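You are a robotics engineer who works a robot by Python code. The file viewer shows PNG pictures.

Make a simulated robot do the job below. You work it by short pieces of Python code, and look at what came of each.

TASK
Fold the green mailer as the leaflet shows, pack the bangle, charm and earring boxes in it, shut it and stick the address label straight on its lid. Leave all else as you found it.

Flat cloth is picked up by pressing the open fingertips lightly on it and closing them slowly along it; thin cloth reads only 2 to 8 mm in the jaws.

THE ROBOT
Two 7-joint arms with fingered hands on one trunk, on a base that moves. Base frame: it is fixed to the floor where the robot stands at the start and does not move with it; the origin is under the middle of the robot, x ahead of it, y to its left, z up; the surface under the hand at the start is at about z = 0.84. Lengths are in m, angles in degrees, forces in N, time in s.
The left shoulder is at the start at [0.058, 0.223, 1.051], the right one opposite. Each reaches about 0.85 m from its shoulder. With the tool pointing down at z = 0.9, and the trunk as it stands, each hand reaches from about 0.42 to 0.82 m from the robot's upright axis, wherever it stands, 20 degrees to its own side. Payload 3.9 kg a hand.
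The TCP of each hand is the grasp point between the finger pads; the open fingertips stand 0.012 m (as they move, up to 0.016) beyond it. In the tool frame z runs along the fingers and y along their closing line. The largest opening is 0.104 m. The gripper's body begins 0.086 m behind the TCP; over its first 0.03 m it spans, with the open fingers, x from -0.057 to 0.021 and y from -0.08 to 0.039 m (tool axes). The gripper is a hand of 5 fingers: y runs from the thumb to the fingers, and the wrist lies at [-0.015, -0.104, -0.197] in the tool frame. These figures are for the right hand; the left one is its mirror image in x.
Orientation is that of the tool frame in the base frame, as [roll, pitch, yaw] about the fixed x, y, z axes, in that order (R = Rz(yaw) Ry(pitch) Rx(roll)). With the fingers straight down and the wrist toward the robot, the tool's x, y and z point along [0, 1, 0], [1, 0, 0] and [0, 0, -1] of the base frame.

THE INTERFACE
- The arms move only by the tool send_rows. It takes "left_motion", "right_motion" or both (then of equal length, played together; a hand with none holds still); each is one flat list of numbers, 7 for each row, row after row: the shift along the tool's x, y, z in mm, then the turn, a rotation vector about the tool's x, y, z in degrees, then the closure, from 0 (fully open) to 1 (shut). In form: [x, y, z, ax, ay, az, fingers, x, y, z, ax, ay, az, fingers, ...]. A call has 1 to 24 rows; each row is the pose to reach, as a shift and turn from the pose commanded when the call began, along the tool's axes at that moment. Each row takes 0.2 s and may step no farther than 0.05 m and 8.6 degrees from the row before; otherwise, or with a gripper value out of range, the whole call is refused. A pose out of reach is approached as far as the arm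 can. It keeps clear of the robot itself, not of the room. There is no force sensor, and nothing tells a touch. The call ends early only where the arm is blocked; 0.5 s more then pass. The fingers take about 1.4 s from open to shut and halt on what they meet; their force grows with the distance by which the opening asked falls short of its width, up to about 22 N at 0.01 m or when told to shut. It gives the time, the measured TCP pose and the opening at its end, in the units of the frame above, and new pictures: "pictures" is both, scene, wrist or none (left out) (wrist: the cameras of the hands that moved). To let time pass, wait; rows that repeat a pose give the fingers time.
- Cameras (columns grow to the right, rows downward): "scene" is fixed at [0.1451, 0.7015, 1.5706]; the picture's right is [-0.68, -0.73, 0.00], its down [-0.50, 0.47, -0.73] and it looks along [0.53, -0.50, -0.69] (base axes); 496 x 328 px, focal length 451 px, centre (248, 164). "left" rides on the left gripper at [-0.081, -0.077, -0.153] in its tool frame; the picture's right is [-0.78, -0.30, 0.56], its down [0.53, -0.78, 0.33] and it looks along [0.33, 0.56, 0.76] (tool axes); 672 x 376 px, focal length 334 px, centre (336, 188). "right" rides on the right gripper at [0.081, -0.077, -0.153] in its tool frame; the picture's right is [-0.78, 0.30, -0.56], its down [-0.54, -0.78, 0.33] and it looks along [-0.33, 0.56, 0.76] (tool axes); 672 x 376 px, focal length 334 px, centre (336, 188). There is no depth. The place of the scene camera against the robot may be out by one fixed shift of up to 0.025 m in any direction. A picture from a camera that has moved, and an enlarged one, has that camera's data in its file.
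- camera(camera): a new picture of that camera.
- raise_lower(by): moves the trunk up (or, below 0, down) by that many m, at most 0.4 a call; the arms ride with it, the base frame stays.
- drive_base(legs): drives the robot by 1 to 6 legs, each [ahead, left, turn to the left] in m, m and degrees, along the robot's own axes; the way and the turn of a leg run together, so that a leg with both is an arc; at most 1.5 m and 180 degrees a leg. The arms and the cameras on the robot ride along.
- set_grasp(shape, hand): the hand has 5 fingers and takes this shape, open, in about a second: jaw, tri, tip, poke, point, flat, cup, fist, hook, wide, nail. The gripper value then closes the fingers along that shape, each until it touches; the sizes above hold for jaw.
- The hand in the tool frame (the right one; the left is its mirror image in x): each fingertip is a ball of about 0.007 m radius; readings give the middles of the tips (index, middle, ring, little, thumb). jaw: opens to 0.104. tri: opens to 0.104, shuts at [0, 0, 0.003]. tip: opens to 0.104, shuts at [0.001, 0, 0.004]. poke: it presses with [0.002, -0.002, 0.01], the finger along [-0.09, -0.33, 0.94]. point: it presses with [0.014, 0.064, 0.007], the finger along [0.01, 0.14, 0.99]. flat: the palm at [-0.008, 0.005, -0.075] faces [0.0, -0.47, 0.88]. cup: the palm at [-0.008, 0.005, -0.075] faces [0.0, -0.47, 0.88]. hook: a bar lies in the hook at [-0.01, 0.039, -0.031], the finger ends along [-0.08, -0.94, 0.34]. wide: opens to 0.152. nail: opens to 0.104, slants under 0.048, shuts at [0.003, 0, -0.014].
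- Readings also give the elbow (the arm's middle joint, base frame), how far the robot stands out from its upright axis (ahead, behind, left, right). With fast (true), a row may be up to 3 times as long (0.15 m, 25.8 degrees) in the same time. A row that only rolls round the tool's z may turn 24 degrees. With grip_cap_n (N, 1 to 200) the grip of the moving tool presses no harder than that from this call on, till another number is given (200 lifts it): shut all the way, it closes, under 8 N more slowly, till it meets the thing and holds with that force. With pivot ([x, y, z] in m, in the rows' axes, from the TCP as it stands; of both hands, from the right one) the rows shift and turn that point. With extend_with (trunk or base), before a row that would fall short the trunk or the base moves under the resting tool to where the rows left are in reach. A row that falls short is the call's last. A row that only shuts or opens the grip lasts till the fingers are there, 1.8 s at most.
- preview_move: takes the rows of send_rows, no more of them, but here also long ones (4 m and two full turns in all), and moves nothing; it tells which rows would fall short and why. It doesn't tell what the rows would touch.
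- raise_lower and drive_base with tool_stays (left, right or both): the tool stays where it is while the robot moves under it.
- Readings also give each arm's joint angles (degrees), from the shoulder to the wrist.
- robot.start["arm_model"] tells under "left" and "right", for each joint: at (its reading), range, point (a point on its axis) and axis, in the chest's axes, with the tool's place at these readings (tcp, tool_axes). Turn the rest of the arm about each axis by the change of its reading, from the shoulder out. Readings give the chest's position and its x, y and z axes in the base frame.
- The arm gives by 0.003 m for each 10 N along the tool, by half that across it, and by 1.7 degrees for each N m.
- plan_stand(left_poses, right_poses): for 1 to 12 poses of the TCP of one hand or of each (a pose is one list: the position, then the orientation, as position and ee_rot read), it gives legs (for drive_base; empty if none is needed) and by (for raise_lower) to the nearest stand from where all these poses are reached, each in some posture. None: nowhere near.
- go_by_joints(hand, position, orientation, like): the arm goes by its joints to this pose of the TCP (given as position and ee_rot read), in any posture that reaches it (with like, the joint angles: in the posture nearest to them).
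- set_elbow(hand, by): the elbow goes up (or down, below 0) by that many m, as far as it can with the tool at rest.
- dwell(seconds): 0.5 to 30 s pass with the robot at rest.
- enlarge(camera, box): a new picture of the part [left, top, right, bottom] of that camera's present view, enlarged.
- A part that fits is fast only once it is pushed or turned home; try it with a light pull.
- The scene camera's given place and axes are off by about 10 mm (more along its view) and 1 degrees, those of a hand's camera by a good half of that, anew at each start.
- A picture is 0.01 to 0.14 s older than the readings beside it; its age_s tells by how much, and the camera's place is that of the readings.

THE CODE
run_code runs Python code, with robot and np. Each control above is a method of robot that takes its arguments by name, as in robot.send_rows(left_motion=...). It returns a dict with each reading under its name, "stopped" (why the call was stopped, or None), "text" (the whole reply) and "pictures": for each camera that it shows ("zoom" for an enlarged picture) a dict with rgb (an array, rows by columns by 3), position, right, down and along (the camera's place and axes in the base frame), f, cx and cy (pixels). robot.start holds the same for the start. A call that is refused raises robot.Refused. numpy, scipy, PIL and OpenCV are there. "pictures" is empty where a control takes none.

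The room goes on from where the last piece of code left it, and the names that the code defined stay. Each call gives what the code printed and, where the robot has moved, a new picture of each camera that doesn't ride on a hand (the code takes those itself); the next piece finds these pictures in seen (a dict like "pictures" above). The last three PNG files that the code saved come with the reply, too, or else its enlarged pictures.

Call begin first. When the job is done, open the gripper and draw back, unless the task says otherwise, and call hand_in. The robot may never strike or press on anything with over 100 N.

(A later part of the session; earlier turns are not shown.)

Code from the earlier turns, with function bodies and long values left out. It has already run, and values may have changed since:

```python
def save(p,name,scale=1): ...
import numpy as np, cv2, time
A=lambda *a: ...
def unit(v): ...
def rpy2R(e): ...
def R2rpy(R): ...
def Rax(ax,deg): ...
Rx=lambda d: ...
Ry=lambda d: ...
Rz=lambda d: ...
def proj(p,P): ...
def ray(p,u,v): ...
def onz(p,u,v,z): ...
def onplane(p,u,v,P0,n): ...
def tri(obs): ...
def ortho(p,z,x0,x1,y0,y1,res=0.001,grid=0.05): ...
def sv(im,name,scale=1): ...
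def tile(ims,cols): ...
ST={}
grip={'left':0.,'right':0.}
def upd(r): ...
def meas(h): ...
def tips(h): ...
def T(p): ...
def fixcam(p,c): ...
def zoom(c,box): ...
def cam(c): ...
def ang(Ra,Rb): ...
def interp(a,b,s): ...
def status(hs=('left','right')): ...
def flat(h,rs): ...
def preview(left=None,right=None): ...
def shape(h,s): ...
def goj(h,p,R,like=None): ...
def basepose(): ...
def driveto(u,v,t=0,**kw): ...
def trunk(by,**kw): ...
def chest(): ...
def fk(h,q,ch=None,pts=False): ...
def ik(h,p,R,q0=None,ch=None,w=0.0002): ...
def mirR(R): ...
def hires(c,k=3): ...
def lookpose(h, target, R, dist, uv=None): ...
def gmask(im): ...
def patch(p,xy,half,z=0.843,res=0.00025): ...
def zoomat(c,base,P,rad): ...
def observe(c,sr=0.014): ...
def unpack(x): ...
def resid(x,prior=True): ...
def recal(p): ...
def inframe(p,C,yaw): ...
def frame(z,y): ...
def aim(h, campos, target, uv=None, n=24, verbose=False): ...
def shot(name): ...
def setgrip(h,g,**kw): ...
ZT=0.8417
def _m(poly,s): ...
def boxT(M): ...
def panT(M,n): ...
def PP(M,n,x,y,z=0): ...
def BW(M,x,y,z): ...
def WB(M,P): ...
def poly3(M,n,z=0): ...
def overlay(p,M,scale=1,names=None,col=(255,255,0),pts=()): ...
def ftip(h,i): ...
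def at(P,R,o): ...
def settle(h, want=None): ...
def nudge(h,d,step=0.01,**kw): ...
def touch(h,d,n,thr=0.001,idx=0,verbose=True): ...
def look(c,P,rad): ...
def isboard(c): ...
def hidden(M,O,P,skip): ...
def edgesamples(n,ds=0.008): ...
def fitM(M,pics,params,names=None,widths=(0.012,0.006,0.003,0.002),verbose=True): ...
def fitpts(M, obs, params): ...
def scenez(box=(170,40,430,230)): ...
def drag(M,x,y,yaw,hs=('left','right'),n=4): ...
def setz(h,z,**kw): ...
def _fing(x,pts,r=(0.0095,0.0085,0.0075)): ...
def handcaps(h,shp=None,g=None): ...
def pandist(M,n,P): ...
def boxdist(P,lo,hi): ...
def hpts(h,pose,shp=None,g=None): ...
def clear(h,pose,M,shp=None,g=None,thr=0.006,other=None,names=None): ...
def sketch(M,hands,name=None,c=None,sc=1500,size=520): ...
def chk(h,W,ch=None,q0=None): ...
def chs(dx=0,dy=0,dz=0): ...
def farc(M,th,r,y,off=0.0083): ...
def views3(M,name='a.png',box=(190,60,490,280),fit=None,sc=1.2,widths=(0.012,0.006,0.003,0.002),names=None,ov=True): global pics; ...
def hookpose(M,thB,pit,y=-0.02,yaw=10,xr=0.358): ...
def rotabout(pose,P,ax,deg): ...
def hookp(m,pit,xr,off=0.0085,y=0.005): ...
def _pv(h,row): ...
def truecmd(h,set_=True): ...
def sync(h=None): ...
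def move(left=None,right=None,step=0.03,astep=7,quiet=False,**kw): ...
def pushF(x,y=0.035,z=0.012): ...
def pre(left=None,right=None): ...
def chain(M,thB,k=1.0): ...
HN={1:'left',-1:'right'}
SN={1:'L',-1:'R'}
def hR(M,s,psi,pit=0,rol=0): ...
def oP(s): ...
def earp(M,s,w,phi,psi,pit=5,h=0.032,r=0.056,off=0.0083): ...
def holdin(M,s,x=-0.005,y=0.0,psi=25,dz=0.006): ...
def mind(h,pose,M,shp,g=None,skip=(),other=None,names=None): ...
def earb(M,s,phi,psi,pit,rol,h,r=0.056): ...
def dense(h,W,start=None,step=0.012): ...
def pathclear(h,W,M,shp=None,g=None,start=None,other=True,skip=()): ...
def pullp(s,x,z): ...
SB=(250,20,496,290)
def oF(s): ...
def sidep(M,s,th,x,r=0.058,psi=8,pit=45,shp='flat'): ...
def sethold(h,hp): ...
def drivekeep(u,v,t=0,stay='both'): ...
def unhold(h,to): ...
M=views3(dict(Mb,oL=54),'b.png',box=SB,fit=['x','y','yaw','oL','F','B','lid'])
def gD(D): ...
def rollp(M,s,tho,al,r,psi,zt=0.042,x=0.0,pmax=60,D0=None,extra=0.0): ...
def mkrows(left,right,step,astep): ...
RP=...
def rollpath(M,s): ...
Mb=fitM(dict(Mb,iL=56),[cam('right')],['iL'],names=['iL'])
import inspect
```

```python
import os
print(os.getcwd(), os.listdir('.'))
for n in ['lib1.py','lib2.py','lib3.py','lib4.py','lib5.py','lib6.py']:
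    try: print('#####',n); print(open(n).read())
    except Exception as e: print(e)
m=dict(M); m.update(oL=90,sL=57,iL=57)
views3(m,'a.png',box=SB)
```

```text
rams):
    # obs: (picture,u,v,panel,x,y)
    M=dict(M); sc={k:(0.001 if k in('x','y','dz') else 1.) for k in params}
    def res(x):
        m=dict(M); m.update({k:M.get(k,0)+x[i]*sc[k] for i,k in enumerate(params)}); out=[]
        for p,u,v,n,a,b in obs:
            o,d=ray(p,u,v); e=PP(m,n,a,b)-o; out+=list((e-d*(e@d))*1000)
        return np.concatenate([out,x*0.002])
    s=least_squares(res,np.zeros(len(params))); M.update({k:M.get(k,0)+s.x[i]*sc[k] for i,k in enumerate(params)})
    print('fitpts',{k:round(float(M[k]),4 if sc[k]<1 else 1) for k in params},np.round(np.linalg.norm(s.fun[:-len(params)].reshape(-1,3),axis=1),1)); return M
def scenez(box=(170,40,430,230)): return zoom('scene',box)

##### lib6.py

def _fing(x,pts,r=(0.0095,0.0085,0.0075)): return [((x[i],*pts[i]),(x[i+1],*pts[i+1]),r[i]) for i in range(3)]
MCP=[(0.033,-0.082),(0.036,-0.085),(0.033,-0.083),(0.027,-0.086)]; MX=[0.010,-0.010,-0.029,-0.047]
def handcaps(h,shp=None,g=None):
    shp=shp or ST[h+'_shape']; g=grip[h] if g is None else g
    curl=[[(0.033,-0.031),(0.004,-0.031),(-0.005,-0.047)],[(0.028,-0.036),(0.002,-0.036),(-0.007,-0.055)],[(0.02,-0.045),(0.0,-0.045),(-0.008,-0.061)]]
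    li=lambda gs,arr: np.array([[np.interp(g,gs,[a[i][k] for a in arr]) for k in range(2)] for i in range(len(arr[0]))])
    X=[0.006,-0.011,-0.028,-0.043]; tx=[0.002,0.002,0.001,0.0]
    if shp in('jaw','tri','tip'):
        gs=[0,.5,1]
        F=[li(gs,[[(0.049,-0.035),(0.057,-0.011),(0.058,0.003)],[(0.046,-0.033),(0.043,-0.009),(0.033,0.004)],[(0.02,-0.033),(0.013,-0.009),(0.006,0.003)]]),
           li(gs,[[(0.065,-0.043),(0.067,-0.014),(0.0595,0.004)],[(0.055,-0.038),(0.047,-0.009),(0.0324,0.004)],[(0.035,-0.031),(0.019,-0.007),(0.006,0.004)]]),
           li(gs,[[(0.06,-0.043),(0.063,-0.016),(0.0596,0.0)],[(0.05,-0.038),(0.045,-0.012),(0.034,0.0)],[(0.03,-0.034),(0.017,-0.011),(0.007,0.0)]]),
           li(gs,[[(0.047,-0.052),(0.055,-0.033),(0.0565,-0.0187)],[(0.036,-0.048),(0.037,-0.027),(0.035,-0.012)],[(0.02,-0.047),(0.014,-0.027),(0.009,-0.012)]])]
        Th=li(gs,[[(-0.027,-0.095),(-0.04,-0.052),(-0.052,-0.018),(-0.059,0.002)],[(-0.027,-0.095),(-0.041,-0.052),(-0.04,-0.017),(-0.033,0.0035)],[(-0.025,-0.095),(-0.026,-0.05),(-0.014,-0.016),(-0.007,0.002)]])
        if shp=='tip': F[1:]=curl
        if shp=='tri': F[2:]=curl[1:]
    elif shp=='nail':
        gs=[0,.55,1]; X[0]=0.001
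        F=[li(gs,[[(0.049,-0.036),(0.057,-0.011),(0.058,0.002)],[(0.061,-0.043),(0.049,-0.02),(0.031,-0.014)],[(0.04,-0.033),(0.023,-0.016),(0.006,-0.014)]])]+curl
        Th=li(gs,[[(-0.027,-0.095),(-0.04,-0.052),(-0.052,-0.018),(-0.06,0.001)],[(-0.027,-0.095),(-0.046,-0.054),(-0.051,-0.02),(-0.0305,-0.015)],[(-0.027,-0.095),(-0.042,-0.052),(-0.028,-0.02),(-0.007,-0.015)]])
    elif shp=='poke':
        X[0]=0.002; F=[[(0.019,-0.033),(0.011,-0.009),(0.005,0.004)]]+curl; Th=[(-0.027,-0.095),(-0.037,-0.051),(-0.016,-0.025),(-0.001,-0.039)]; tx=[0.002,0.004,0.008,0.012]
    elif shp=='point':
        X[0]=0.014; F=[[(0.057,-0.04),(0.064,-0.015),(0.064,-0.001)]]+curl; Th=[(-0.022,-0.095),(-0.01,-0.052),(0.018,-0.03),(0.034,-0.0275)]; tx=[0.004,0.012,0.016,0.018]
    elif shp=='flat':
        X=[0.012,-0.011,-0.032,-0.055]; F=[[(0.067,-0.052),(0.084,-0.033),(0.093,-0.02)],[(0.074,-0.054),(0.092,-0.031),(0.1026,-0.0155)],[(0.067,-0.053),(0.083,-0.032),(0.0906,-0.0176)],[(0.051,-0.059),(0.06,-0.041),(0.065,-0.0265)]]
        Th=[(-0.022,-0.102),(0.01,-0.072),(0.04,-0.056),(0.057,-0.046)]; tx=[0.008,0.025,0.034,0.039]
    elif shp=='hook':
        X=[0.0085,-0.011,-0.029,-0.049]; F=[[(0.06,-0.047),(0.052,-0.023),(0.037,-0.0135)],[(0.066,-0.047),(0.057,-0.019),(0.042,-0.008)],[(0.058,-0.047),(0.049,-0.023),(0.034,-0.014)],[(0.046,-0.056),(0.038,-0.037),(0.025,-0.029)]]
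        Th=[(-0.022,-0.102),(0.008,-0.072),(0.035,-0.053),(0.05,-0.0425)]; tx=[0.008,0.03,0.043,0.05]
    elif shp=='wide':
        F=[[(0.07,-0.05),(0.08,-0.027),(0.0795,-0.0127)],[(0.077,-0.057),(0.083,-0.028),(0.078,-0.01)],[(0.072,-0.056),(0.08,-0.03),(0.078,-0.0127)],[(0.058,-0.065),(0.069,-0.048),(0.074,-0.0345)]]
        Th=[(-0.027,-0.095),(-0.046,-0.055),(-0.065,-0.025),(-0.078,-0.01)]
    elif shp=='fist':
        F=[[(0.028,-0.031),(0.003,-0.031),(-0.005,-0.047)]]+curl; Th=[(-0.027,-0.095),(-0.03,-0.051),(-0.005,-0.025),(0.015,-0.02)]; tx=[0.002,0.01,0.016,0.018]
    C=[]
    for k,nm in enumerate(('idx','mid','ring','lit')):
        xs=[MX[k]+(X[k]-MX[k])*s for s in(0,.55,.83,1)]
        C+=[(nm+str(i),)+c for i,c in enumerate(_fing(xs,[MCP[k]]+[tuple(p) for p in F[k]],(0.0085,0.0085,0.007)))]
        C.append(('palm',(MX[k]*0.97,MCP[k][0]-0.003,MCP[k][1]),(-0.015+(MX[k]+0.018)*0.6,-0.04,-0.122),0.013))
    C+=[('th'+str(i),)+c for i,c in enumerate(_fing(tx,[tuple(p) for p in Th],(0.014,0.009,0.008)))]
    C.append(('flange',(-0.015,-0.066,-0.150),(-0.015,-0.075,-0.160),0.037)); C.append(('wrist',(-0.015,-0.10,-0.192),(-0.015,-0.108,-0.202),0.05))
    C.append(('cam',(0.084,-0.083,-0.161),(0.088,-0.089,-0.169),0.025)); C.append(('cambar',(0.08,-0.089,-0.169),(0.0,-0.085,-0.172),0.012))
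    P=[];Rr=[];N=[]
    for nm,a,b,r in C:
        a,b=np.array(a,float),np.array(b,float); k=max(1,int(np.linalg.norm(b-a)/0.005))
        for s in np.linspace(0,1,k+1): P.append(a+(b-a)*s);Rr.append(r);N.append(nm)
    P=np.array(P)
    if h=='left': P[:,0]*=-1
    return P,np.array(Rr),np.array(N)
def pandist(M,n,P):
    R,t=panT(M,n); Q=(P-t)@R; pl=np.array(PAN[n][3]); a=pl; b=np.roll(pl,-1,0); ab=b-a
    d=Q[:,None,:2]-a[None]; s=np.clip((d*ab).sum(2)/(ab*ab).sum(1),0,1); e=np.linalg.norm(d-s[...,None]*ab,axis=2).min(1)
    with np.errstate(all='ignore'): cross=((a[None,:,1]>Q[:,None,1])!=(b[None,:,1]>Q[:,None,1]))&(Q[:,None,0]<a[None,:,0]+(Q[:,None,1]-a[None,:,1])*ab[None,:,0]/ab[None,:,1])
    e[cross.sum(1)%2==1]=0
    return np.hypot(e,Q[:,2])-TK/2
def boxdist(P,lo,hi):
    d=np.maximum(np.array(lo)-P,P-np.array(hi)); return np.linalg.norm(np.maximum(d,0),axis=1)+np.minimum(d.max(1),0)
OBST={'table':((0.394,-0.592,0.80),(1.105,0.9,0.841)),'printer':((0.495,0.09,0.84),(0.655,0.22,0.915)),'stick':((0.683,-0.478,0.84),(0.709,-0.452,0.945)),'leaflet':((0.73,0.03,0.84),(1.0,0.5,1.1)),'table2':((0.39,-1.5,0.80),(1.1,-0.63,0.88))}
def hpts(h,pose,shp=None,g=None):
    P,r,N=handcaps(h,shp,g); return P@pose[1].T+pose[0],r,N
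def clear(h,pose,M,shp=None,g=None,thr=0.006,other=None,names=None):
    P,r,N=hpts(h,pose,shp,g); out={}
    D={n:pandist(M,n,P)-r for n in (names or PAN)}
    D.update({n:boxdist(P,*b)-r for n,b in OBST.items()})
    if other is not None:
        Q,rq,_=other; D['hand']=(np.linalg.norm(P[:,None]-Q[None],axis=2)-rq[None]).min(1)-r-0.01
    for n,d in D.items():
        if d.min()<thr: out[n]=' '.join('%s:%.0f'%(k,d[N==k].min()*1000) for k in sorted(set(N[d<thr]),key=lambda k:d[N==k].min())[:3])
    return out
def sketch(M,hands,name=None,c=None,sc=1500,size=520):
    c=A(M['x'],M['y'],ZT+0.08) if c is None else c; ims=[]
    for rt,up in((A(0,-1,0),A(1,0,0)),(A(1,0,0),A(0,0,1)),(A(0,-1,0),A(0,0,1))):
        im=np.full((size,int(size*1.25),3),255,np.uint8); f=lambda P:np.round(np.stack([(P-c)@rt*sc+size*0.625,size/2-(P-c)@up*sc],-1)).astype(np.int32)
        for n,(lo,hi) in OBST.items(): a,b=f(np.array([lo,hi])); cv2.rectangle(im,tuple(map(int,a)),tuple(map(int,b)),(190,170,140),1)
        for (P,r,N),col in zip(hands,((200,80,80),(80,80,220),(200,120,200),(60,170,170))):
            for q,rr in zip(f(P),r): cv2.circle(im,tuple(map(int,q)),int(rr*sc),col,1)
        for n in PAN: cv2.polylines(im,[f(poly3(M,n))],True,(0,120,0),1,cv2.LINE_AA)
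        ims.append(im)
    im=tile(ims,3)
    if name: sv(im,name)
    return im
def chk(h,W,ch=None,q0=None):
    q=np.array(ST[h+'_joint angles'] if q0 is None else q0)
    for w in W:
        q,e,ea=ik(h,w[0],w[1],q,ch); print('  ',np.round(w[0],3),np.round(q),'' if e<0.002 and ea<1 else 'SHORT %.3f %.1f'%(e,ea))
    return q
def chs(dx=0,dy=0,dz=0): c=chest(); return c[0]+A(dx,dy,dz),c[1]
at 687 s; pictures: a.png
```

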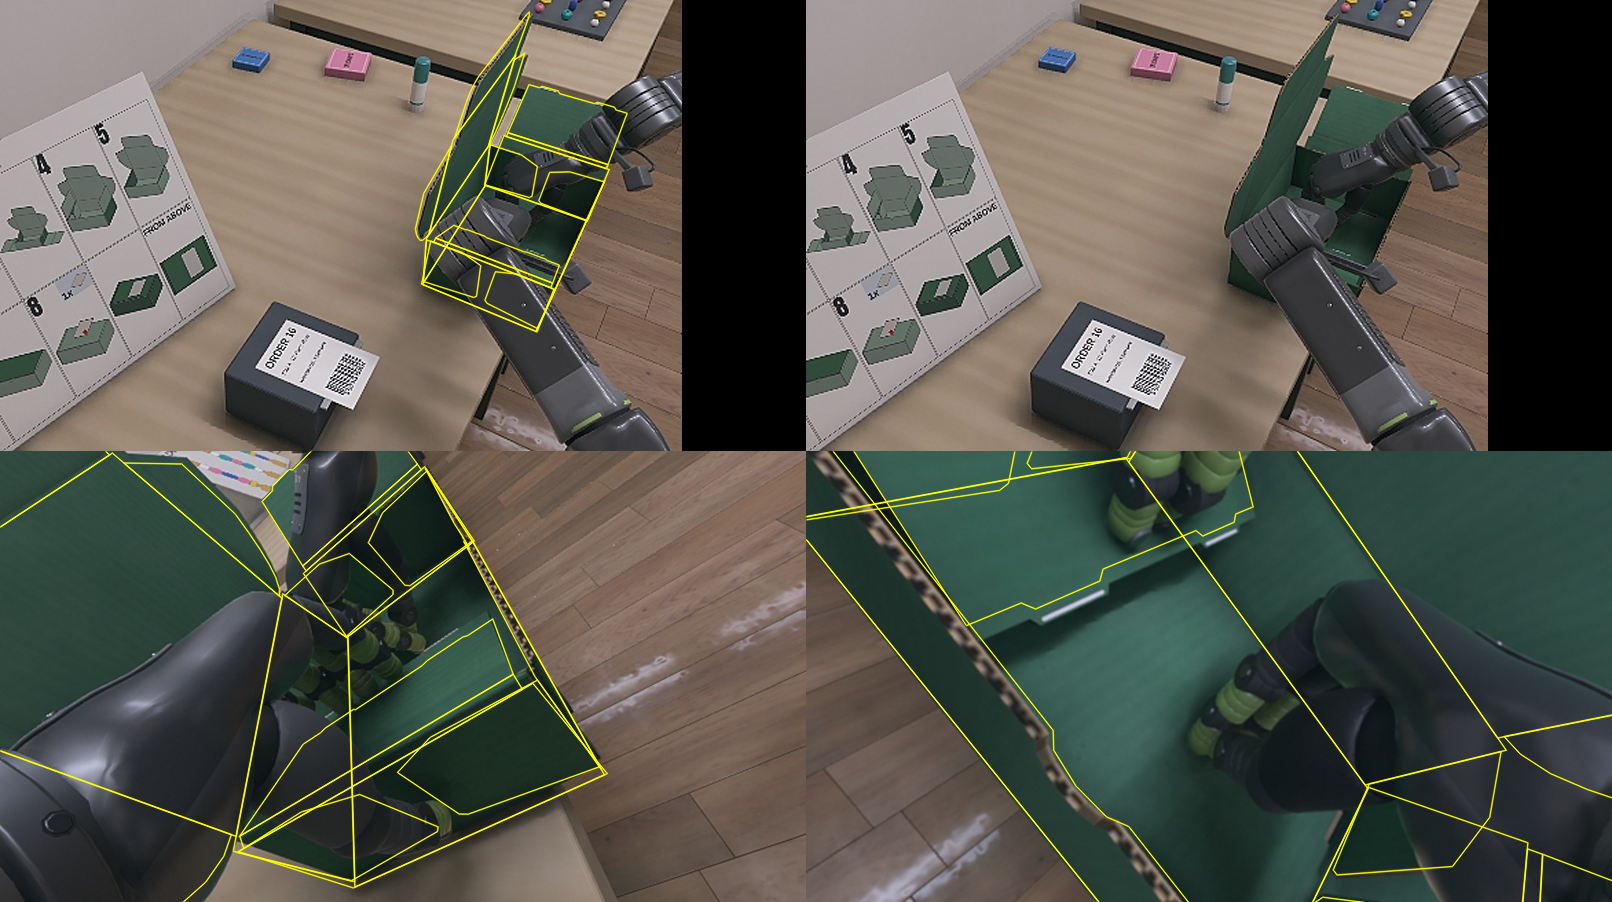

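```python
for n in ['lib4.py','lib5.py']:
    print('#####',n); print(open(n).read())
print(RP); 
print(ST['left_shape'],grip)
print(np.round(WB(M,tips('left')),4))
```

```text
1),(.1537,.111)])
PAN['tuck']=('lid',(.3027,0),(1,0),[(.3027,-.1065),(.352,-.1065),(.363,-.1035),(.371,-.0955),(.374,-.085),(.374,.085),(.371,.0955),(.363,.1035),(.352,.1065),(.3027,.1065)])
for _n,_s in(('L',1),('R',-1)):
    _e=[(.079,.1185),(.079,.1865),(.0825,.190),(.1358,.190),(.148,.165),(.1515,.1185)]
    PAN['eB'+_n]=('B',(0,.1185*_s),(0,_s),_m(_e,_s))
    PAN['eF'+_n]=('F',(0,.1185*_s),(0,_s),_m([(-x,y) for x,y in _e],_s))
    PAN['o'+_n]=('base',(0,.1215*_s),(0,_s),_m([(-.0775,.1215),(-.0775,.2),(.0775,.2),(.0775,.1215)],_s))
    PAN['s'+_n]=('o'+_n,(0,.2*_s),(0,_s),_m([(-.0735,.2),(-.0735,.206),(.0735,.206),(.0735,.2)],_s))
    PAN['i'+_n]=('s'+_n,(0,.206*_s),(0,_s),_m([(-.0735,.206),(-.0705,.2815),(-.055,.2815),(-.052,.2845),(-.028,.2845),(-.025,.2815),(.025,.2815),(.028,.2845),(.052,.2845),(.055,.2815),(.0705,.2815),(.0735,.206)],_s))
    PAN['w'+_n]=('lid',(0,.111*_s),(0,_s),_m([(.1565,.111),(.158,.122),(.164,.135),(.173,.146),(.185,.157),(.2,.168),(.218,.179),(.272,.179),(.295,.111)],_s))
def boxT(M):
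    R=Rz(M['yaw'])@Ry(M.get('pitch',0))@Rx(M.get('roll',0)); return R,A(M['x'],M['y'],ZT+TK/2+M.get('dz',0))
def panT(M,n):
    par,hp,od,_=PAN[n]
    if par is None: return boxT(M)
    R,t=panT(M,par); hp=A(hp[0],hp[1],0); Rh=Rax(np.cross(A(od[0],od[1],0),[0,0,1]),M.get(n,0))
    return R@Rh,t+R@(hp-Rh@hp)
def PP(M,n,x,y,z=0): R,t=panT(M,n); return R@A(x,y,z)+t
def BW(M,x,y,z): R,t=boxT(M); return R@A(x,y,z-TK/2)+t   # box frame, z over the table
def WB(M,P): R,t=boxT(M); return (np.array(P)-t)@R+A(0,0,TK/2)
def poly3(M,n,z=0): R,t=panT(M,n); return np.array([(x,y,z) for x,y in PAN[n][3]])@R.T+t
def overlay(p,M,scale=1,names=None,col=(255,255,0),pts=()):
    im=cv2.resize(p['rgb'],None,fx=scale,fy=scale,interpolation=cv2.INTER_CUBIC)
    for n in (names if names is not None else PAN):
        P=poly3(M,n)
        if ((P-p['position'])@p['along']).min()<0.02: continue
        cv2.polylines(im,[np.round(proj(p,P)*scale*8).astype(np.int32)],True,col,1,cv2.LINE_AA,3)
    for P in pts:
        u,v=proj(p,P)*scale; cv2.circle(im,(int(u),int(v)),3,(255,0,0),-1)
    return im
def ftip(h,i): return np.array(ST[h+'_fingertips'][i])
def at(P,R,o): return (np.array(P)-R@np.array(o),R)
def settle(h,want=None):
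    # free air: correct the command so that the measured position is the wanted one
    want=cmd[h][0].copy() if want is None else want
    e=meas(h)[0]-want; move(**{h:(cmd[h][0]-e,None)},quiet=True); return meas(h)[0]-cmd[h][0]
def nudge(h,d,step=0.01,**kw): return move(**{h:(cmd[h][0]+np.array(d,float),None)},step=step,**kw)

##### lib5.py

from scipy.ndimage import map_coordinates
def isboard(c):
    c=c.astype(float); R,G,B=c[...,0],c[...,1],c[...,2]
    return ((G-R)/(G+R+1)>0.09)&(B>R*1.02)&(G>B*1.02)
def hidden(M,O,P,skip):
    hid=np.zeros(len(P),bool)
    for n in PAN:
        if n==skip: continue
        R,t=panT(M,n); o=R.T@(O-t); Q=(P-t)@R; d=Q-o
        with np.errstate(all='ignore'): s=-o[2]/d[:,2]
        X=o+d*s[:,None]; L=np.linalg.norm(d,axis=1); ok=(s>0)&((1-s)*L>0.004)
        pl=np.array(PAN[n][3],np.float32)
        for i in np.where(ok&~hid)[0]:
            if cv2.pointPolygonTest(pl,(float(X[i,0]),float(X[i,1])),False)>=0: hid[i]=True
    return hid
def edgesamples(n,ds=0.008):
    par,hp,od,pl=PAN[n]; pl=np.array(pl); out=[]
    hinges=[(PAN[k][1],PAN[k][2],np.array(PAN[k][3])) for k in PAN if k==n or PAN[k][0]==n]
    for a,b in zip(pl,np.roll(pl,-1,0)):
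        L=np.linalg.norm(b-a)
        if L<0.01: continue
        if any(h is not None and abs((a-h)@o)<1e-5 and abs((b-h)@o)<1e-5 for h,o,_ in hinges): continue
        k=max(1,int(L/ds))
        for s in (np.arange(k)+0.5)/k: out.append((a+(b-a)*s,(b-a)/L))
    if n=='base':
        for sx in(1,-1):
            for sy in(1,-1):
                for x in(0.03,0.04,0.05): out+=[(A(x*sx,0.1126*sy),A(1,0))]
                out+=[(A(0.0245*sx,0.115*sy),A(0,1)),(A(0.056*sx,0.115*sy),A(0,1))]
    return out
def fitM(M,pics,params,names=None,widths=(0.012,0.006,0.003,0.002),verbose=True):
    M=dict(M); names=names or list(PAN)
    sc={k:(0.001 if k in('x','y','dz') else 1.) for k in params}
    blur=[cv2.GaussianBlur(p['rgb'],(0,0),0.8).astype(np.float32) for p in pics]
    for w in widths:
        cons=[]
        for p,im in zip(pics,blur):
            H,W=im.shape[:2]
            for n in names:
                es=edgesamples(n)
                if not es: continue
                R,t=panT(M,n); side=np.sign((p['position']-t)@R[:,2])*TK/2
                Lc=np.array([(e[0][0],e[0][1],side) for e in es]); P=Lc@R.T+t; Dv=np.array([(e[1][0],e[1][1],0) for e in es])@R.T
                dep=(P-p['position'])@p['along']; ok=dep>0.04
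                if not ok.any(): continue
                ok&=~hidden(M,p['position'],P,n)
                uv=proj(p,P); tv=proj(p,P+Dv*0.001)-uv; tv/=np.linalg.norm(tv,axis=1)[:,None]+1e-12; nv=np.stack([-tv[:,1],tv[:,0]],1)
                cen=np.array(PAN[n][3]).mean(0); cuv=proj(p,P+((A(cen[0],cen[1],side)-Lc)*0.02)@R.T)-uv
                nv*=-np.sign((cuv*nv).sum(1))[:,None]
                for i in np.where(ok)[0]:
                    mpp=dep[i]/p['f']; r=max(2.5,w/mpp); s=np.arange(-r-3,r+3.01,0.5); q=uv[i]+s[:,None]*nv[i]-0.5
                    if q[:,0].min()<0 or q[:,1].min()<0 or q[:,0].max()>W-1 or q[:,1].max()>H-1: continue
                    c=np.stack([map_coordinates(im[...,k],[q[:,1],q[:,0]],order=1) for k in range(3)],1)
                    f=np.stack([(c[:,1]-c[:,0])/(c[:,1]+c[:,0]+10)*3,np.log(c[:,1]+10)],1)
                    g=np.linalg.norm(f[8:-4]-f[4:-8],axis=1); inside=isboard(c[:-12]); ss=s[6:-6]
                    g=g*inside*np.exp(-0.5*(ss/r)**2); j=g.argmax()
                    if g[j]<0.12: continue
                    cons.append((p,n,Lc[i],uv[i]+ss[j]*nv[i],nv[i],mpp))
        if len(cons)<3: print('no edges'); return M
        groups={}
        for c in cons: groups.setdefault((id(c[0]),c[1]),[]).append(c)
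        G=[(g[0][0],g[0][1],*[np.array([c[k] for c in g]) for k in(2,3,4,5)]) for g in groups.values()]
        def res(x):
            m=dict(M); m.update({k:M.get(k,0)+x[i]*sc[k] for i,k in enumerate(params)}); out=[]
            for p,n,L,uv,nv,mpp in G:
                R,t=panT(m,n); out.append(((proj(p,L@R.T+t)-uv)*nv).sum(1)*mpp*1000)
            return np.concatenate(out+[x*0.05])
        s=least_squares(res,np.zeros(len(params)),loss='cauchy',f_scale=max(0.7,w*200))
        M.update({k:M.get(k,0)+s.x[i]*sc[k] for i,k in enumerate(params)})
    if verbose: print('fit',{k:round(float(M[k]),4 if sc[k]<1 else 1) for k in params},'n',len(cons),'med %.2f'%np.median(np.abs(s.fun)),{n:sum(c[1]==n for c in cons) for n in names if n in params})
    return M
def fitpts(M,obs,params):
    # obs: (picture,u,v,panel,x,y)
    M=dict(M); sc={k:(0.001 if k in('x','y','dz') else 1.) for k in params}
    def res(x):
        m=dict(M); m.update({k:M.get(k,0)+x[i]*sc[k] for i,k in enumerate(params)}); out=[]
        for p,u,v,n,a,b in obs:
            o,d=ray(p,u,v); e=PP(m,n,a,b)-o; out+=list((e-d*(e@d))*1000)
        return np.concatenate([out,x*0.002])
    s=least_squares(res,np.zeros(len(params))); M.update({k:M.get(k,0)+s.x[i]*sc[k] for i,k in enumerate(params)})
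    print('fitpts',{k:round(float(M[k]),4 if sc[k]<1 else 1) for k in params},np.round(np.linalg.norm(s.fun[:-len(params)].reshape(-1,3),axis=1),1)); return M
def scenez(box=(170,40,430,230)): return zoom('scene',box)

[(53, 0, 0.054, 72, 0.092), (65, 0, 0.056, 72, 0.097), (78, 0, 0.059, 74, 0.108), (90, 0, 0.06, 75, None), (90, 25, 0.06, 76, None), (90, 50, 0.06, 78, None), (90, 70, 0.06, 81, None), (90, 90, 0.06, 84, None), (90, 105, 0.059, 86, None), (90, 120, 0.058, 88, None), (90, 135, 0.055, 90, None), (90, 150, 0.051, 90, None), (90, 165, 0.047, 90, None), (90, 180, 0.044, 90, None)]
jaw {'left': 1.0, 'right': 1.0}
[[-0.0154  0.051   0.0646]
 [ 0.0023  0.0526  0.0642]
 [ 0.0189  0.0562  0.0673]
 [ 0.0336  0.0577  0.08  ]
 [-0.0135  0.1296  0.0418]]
at 687 s; pictures: none, as the robot has not moved
```

```python
def tb(h): return np.round(WB(M,tips(h))[[0,1,2,4]],4).tolist()
for k in range(2):
    w=ST['left_width']; g=1-(w+0.004)/0.104
    setgrip('left',g,grip_cap_n=200); print('open',ST['left_width'],tb('left'))
    setgrip('left',1); print('close',ST['left_width'],tb('left'))
    r=upd(robot.dwell(seconds=1.0)); print('dwell',ST['left_width'],tb('left'))
print(r['text'])
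```

```text
open 0.0743 [[-0.0155, 0.051, 0.0648], [0.003, 0.053, 0.0642], [0.0193, 0.0538, 0.068], [-0.0127, 0.1383, 0.0419]]
close 0.0608 [[-0.0147, 0.0545, 0.0622], [0.0027, 0.0549, 0.0625], [0.0191, 0.0607, 0.0649], [-0.0113, 0.1264, 0.0431]]
dwell 0.0571 [[-0.0143, 0.0577, 0.0614], [0.0025, 0.0579, 0.0619], [0.0191, 0.0625, 0.0641], [-0.0122, 0.1257, 0.0442]]
open 0.0606 [[-0.015, 0.0544, 0.0623], [0.0014, 0.0546, 0.0611], [0.0183, 0.0598, 0.0642], [-0.0123, 0.1251, 0.0429]]
close 0.0574 [[-0.015, 0.0585, 0.0618], [0.0024, 0.0577, 0.0622], [0.0192, 0.0645, 0.065], [-0.0122, 0.1264, 0.0445]]
dwell 0.0528 [[-0.0137, 0.0606, 0.0604], [0.0028, 0.0604, 0.0609], [0.0193, 0.0659, 0.0639], [-0.0107, 0.1249, 0.0447]]
clock: 695.4
left_position: [0.4507, 0.0163, 0.8967]
left_ee_rot: [164.6, 0.3, 17.8]
left_width: 0.0528
left_shape: jaw
left_fingertips: [[-0.0056, 0.0368, 0.0046], [0.0108, 0.0377, 0.0042], [0.0275, 0.0338, -0.0001], [0.0427, 0.0369, -0.0116], [-0.0002, -0.0292, 0.0026]]
left_joint angles: [76.1, 30.8, -56.8, 71.9, 108.4, -73.7, -56.4]
left_elbow: [0.1285, 0.2322, 0.9938]
right_position: [0.4921, -0.1093, 0.8537]
right_ee_rot: [179.7, -0.1, 130.7]
right_width: 0.0001
right_shape: jaw
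right_fingertips: [[0.0071, 0.0, 0.0036], [-0.0123, 0.0014, 0.0034], [-0.0269, 0.004, 0.0004], [-0.0427, 0.0061, -0.0121], [-0.0022, 0.0033, 0.0003]]
right_joint angles: [86.0, 31.0, -81.5, 95.8, 56.0, -65.2, 44.0]
right_elbow: [0.3493, -0.4832, 1.0345]
trunk travel left (down, up): [-0.208, 0.183]
robot x, y, heading: [-0.0712, -0.2182, 16.2]
stands out: [0.631, 0.411, 0.457, 0.443]
chest position: [-0.0672, -0.2149, 1.0924]
chest axes: [[0.9536, 0.275, -0.1222], [-0.2772, 0.9608, -0.0007], [0.1172, 0.0345, 0.9925]]
at 695 s; pictures: scene
```

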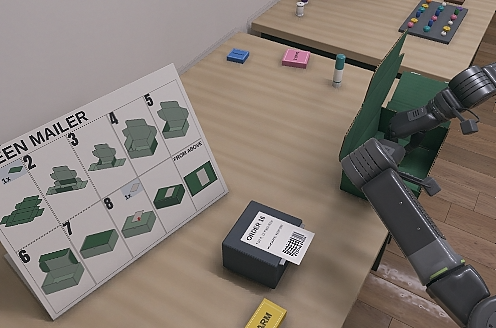

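```python
for k in range(2):
    r=upd(robot.dwell(seconds=1.0)); print('dwell',ST['left_width'],tb('left'))
m=dict(M); m.update(oL=90,sL=62,iL=62)
m=views3(m,'a.png',box=SB,fit=['x','y','yaw','iL','oL'])
for w,mm in rollpath(M,1)[8:]: print(np.round(WB(M,w[0]),4),round(w[2],3),np.round(R2rpy(w[1]),1))
```

```text
dwell 0.0524 [[-0.0148, 0.0607, 0.061], [0.0028, 0.0604, 0.0609], [0.0194, 0.0659, 0.0639], [-0.0106, 0.1249, 0.0447]]
dwell 0.0525 [[-0.0149, 0.0605, 0.061], [0.0027, 0.0602, 0.0609], [0.0192, 0.0657, 0.0639], [-0.0108, 0.1247, 0.0447]]
fit {'x': 0.4419, 'y': -0.2044, 'yaw': 0.1, 'iL': 52.1, 'oL': 95.0} n 276 med 1.17 {'oL': 19, 'iL': 35}
[-0.0116  0.0951  0.0627] 0.356 [155.    0.    3.7]
[-0.0102  0.097   0.0553] 0.447 [164.6   0.    1.7]
[-0.009   0.1015  0.0495] 0.557 [173.2   0.   -0.3]
[-0.009   0.1073  0.0432] 0.673 [174.8   0.   -0.3]
[-0.009   0.1131  0.0412] 0.794 [179.5   0.   -0.3]
[-0.009   0.1188  0.0404] 0.907 [-177.1    0.    -0.3]
at 697 s; pictures: scene, a.png
```

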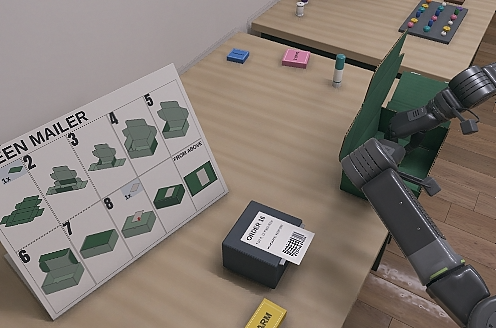

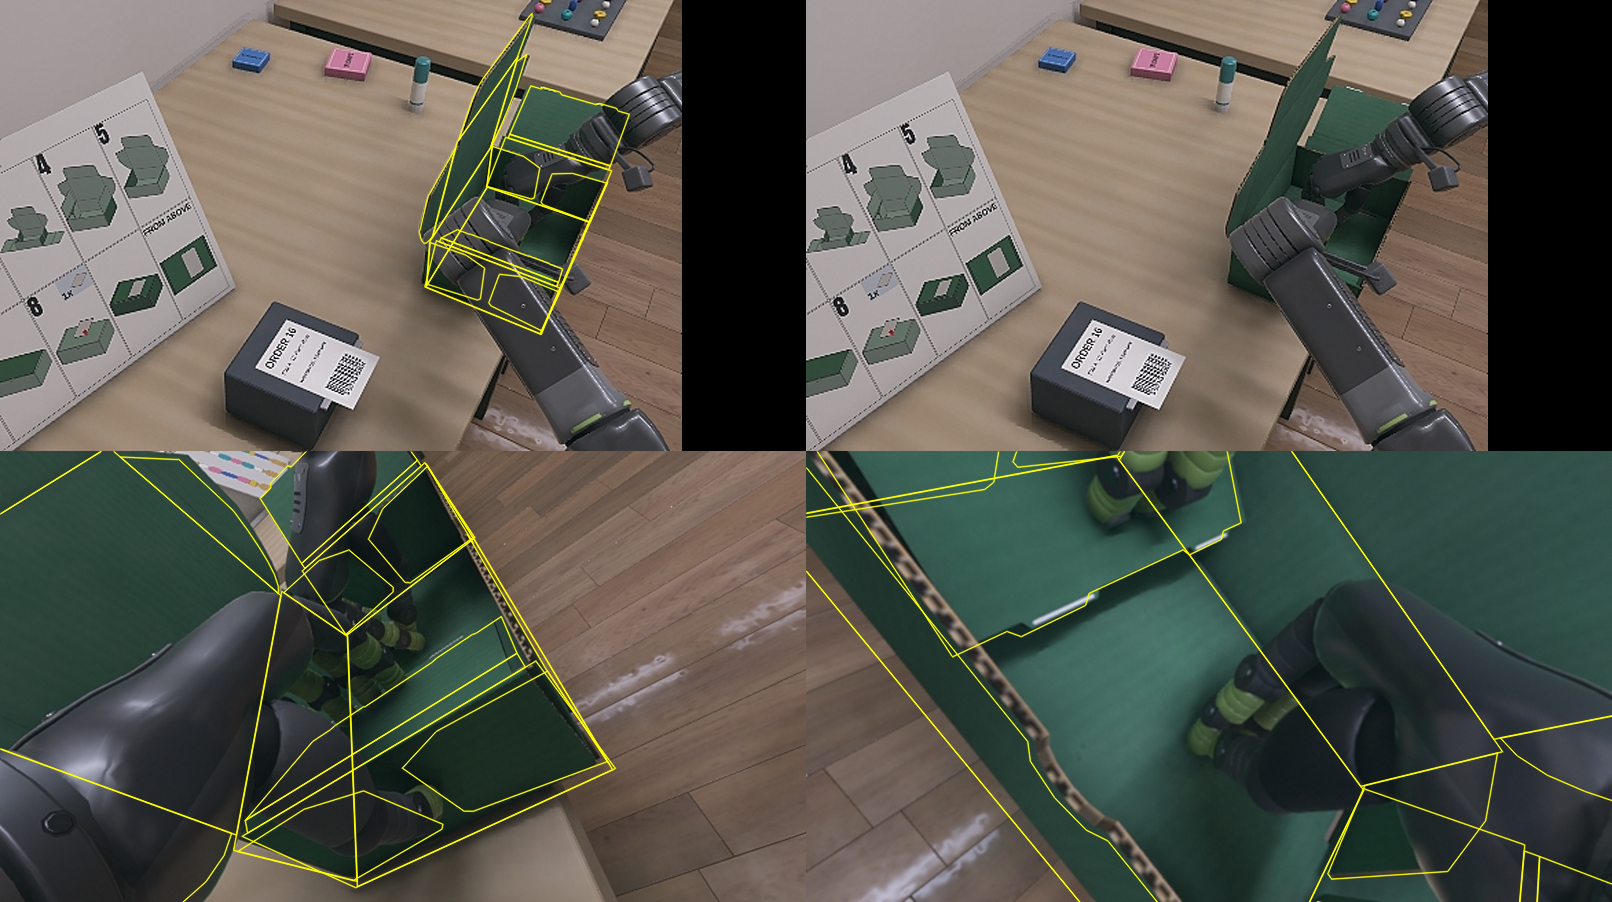

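```python
from scipy.optimize import brentq
def rollnow(M,s,x=0.002,yt=0.1308):
    h=HN[s]; f=ftip(h,1); t=ftip(h,4); D=np.hypot(*(f-t)[1:])
    rr=lambda al: np.interp(al,[90,120,135,150,165,180],[0.06,0.058,0.056,0.053,0.049,0.046])
    zt=lambda al: np.interp(al,[90,130,150,180],[0.042,0.042,0.037,0.034])
    def fin(al):
        m=dict(M); m['o'+SN[s]]=90; m['s'+SN[s]]=al/2; m['i'+SN[s]]=al/2
        P=WB(M,PP(m,'i'+SN[s],x,s*(0.206+rr(al)),-0.0083)); return P[1]*s,P[2]
    Df=lambda al: np.hypot(yt-fin(al)[0],fin(al)[1]-zt(al))
    al=180 if D<=Df(180) else 80 if D>=Df(80) else brentq(lambda a:Df(a)-D,80,180)
    yf,zf=fin(al); pit=np.degrees(np.arctan2(zf-zt(al),yt-yf))-np.degrees(np.arctan2(-(f-t)[2],(f-t)[1]))
    R=hR(M,s,np.interp(al,[90,135],[84,90]),pit); P=BW(M,x,yt*s,zt(al)); p=P-R@A(0.011*s,t[1],t[2])
    return (p,R),al
def ratchet(h,n=1,dw=0.003,wait=0.8):
    w=ST[h+'_width']; setgrip(h,1-(w+dw)/0.104); setgrip(h,1); upd(robot.dwell(seconds=wait))
for k in range(3):
    w,al=rollnow(M,1); print('al',round(al),np.round(WB(M,w[0]),4),np.round(R2rpy(w[1]),1))
    move(left=w,step=0.004,astep=3,quiet=True); upd(robot.dwell(seconds=0.6)); print('moved',ST['left_width'],tb('left'))
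    w2,al2=rollnow(M,1)
    if al2<al+2:
        ratchet('left'); print('ratchet',ST['left_width'],tb('left'))
m=dict(M); m.update(oL=90,sL=al/2,iL=al/2)
views3(m,'a.png',box=SB)
```

```text
al 126 [-0.0084  0.1027  0.051 ] [167.2   0.    0.8]
moved 0.047 [[-0.0144, 0.0684, 0.056], [0.0032, 0.0667, 0.0562], [0.0187, 0.0724, 0.0594], [-0.0111, 0.1262, 0.0441]]
al 135 [-0.009   0.1063  0.0473] [171.3   0.   -0.3]
moved 0.0413 [[-0.0148, 0.0741, 0.0488], [0.0026, 0.0728, 0.0496], [0.019, 0.0765, 0.0533], [-0.0102, 0.1261, 0.0424]]
al 144 [-0.009   0.1096  0.0429] [174.3   0.   -0.3]
moved 0.0365 [[-0.0156, 0.0807, 0.0442], [0.0011, 0.0789, 0.0446], [0.0185, 0.0814, 0.0481], [-0.0094, 0.1258, 0.0414]]
at 702 s; pictures: scene, a.png
```

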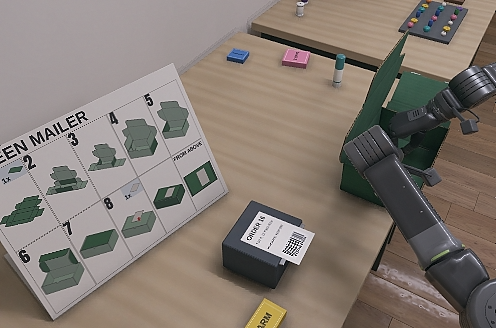

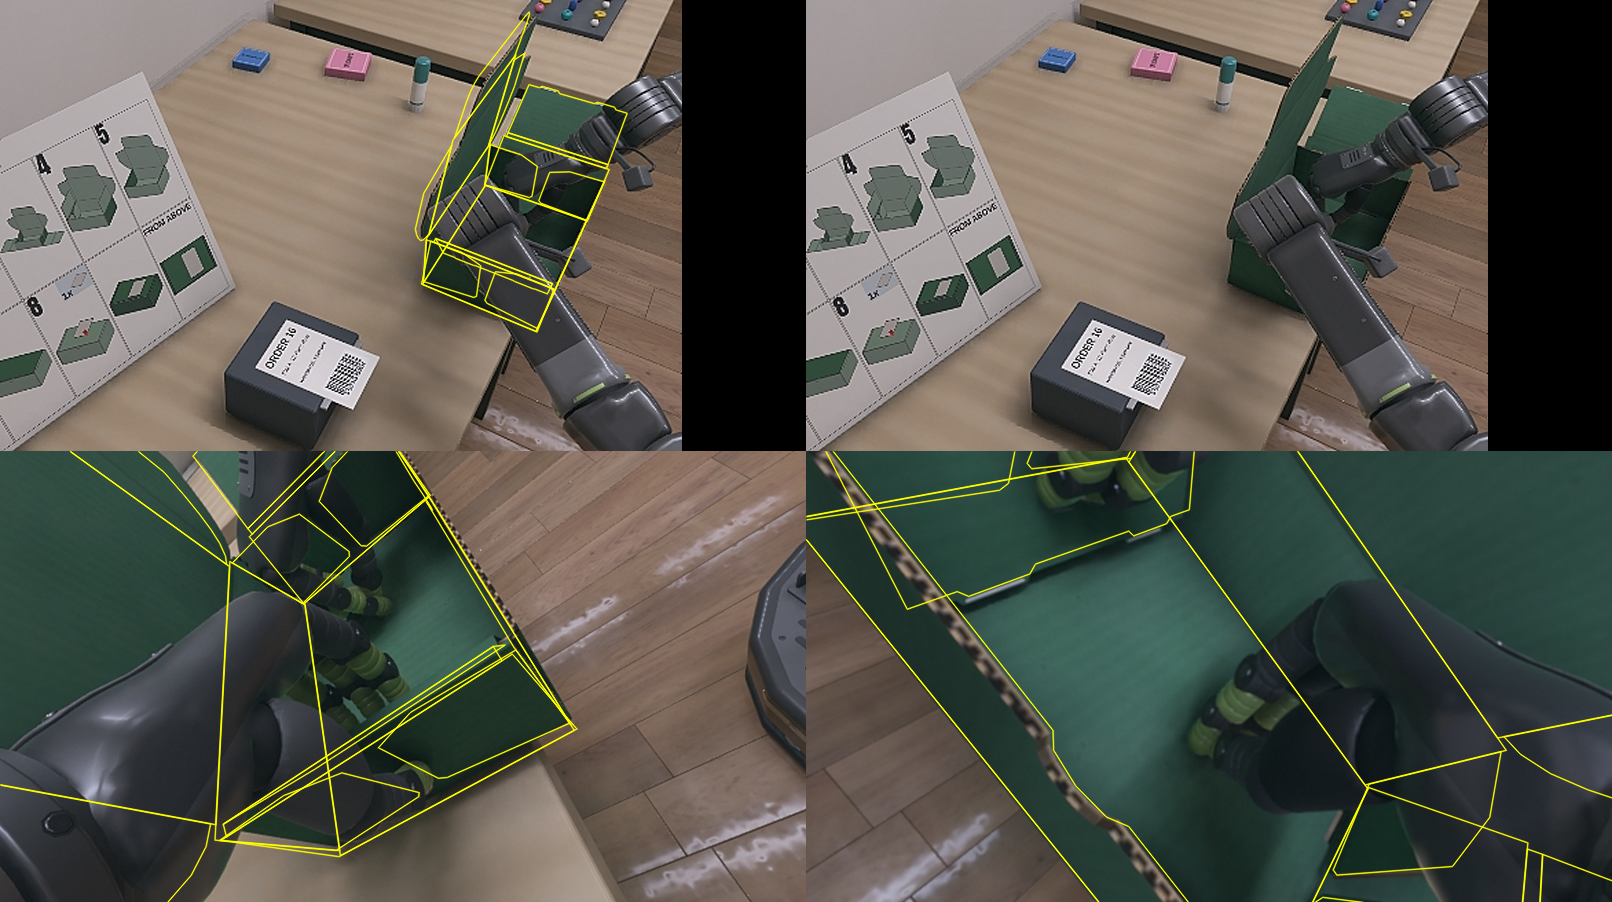

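```python
for k in range(3):
    w,al=rollnow(M,1); print('al',round(al),np.round(WB(M,w[0]),4),np.round(R2rpy(w[1]),1))
    move(left=w,step=0.004,astep=3,quiet=True); upd(robot.dwell(seconds=0.6)); print('moved',ST['left_width'],tb('left'))
status()
m=dict(M); m.update(oL=90,sL=al/2,iL=al/2)
views3(m,'a.png',box=SB)
```

```text
al 152 [-0.009   0.1132  0.0402] [175.7   0.   -0.3]
moved 0.0213 [[-0.0142, 0.0926, 0.0409], [0.0032, 0.093, 0.0416], [0.0203, 0.0923, 0.0442], [-0.0079, 0.1229, 0.0403]]
al 172 [-0.009   0.1205  0.0366] [179.2   0.   -0.3]
moved 0.0221 [[-0.0153, 0.0931, 0.042], [0.0015, 0.0929, 0.0432], [0.0194, 0.0935, 0.0447], [-0.009, 0.1239, 0.0412]]
al 171 [-0.009   0.1208  0.0371] [-177.     0.    -0.3]
moved 0.0222 [[-0.0161, 0.0946, 0.0414], [0.0007, 0.0935, 0.0426], [0.0171, 0.096, 0.045], [-0.0098, 0.1246, 0.0424]]
left p [ 0.4374 -0.0914  0.8865] err mm [-0.9 -6.2  7.7] ang 1.4 w 0.0222 q [83.8, 28.0, -65.9, 69.9, 100.6, -80.3, -52.6]
right p [ 0.4421 -0.2413  0.8543] err mm [ 0.6 -0.3  5.6] ang 0.7 w 0.0001 q [86.0, 30.9, -81.5, 95.7, 56.0, -65.0, 44.0]
at 708 s; pictures: scene, a.png
```

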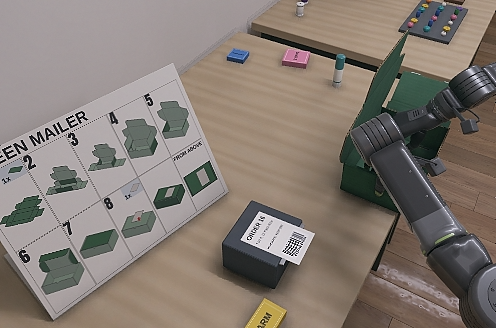

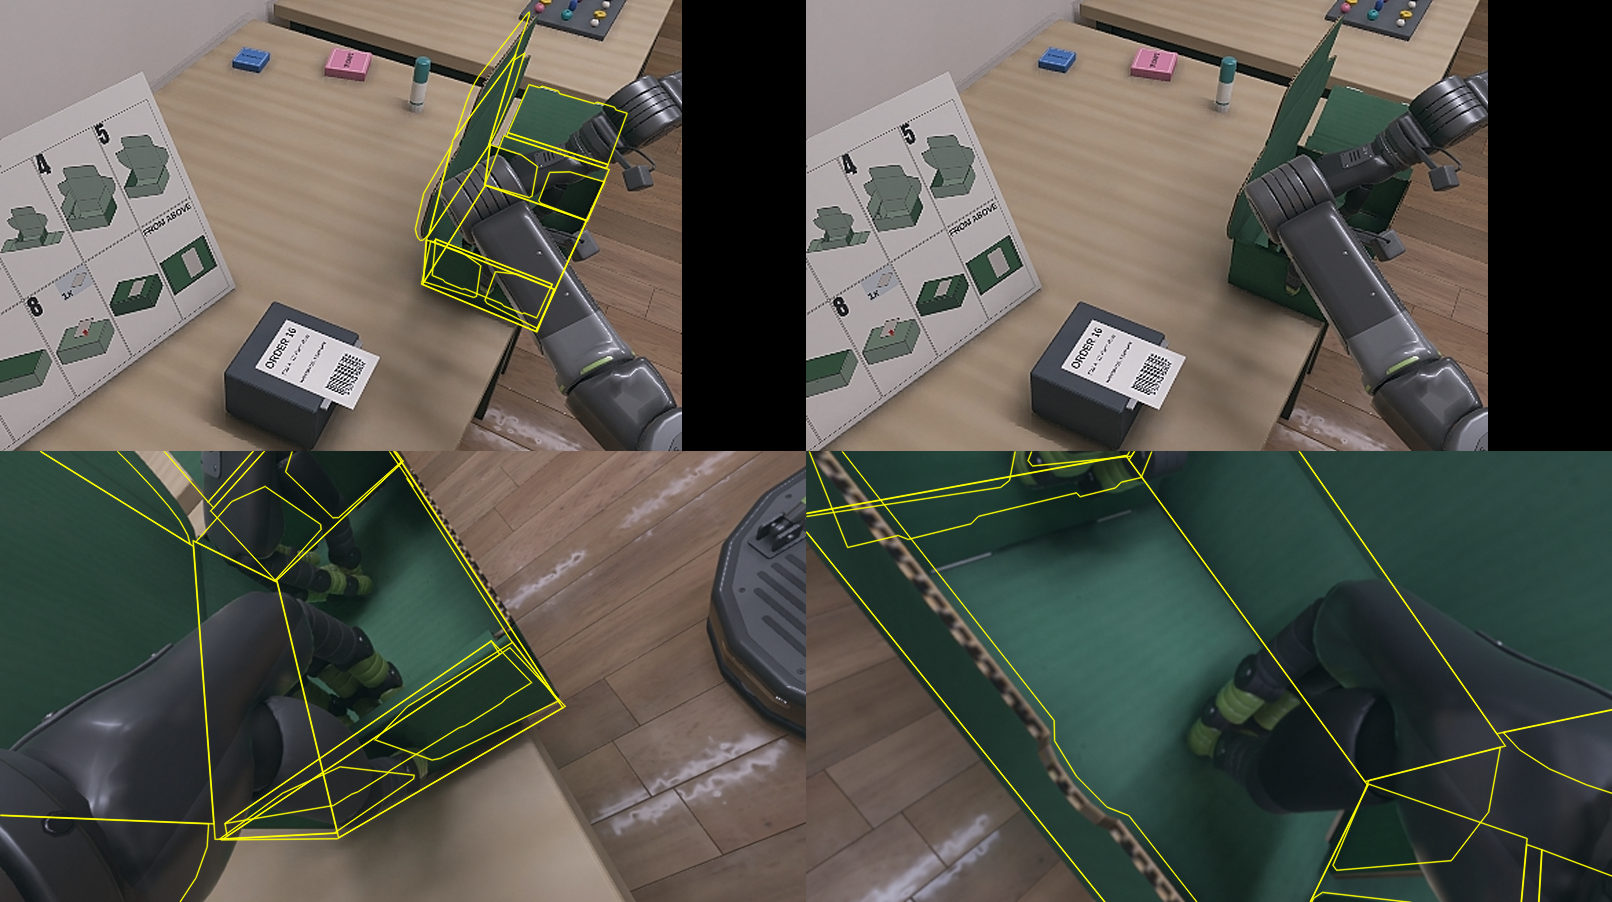

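```python
p,R=meas('left'); move(left=(p+A(0,0.001,0.001),hR(M,1,90,0)),step=0.004); upd(robot.dwell(seconds=0.6)); print(ST['left_width'],tb('left'))
z=zoom('right',[60,0,340,150]); z2=zoom('left',[150,100,520,376])
m=dict(M); m.update(oL=95,sL=85,iL=80)
sv(tile([z,overlay(z,m,1,names=['iL','base']),z2,overlay(z2,m,1,names=['iL','oL','sL','base'])],2),'a.png')
```

```text
left p [ 0.437  -0.0915  0.8871] err mm [-0.4 -1.1 -0.4] ang 0.2 w 0.0215 q [83.0, 28.6, -64.9, 70.5, 101.4, -79.8, -52.8]
0.0215 [[-0.0166, 0.0944, 0.0426], [0.0012, 0.0943, 0.0432], [0.0166, 0.096, 0.0461], [-0.0101, 0.126, 0.0434]]
at 709 s; pictures: scene, a.png
```

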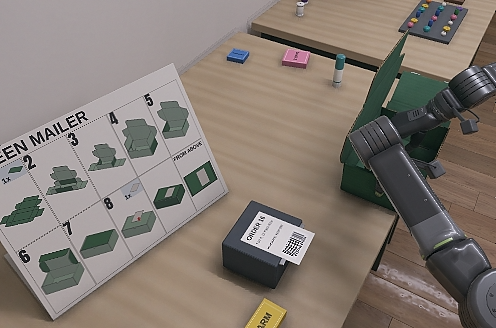

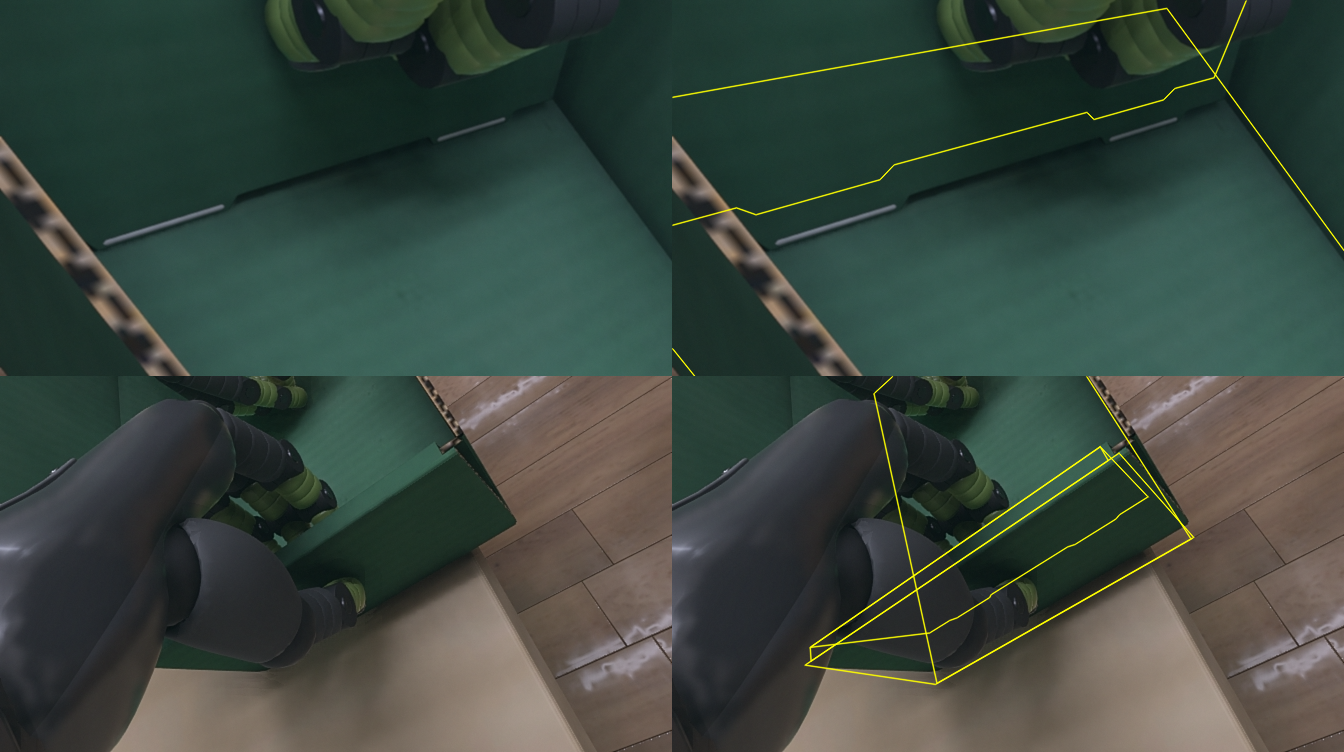

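```python
for u,v in[(105,243),(223,207),(438,139),(504,120),(553,99),(670,255)]: print(np.round(WB(M,onz(z,u,v,ZT+0.0035)),4))
for u,v in[(515,147),(360,238),(267,294)]: print('foot',np.round(WB(M,onz(z2,u,v,ZT+0.001)),4))
for u,v in[(462,76),(300,190),(440,68)]: print('top',np.round(WB(M,onz(z2,u,v,ZT+0.081)),4))
s=zoom('scene',[330,130,420,225]); sv(tile([s,overlay(s,m,1)],2),'a.png',1.6)
```

```text
[-0.0526  0.0879  0.0035]
[-0.0297  0.0878  0.0035]
[0.0273 0.0882 0.0035]
[0.05   0.0878 0.0035]
[0.0708 0.0894 0.0035]
[0.0718 0.0349 0.0035]
foot [-0.0785  0.1145  0.001 ]
foot [0.008  0.1149 0.001 ]
foot [0.0729 0.1158 0.001 ]
top [-0.0815  0.1185  0.081 ]
top [-0.016   0.1205  0.081 ]
top [-0.0773  0.1116  0.081 ]
at 709 s; pictures: a.png
```

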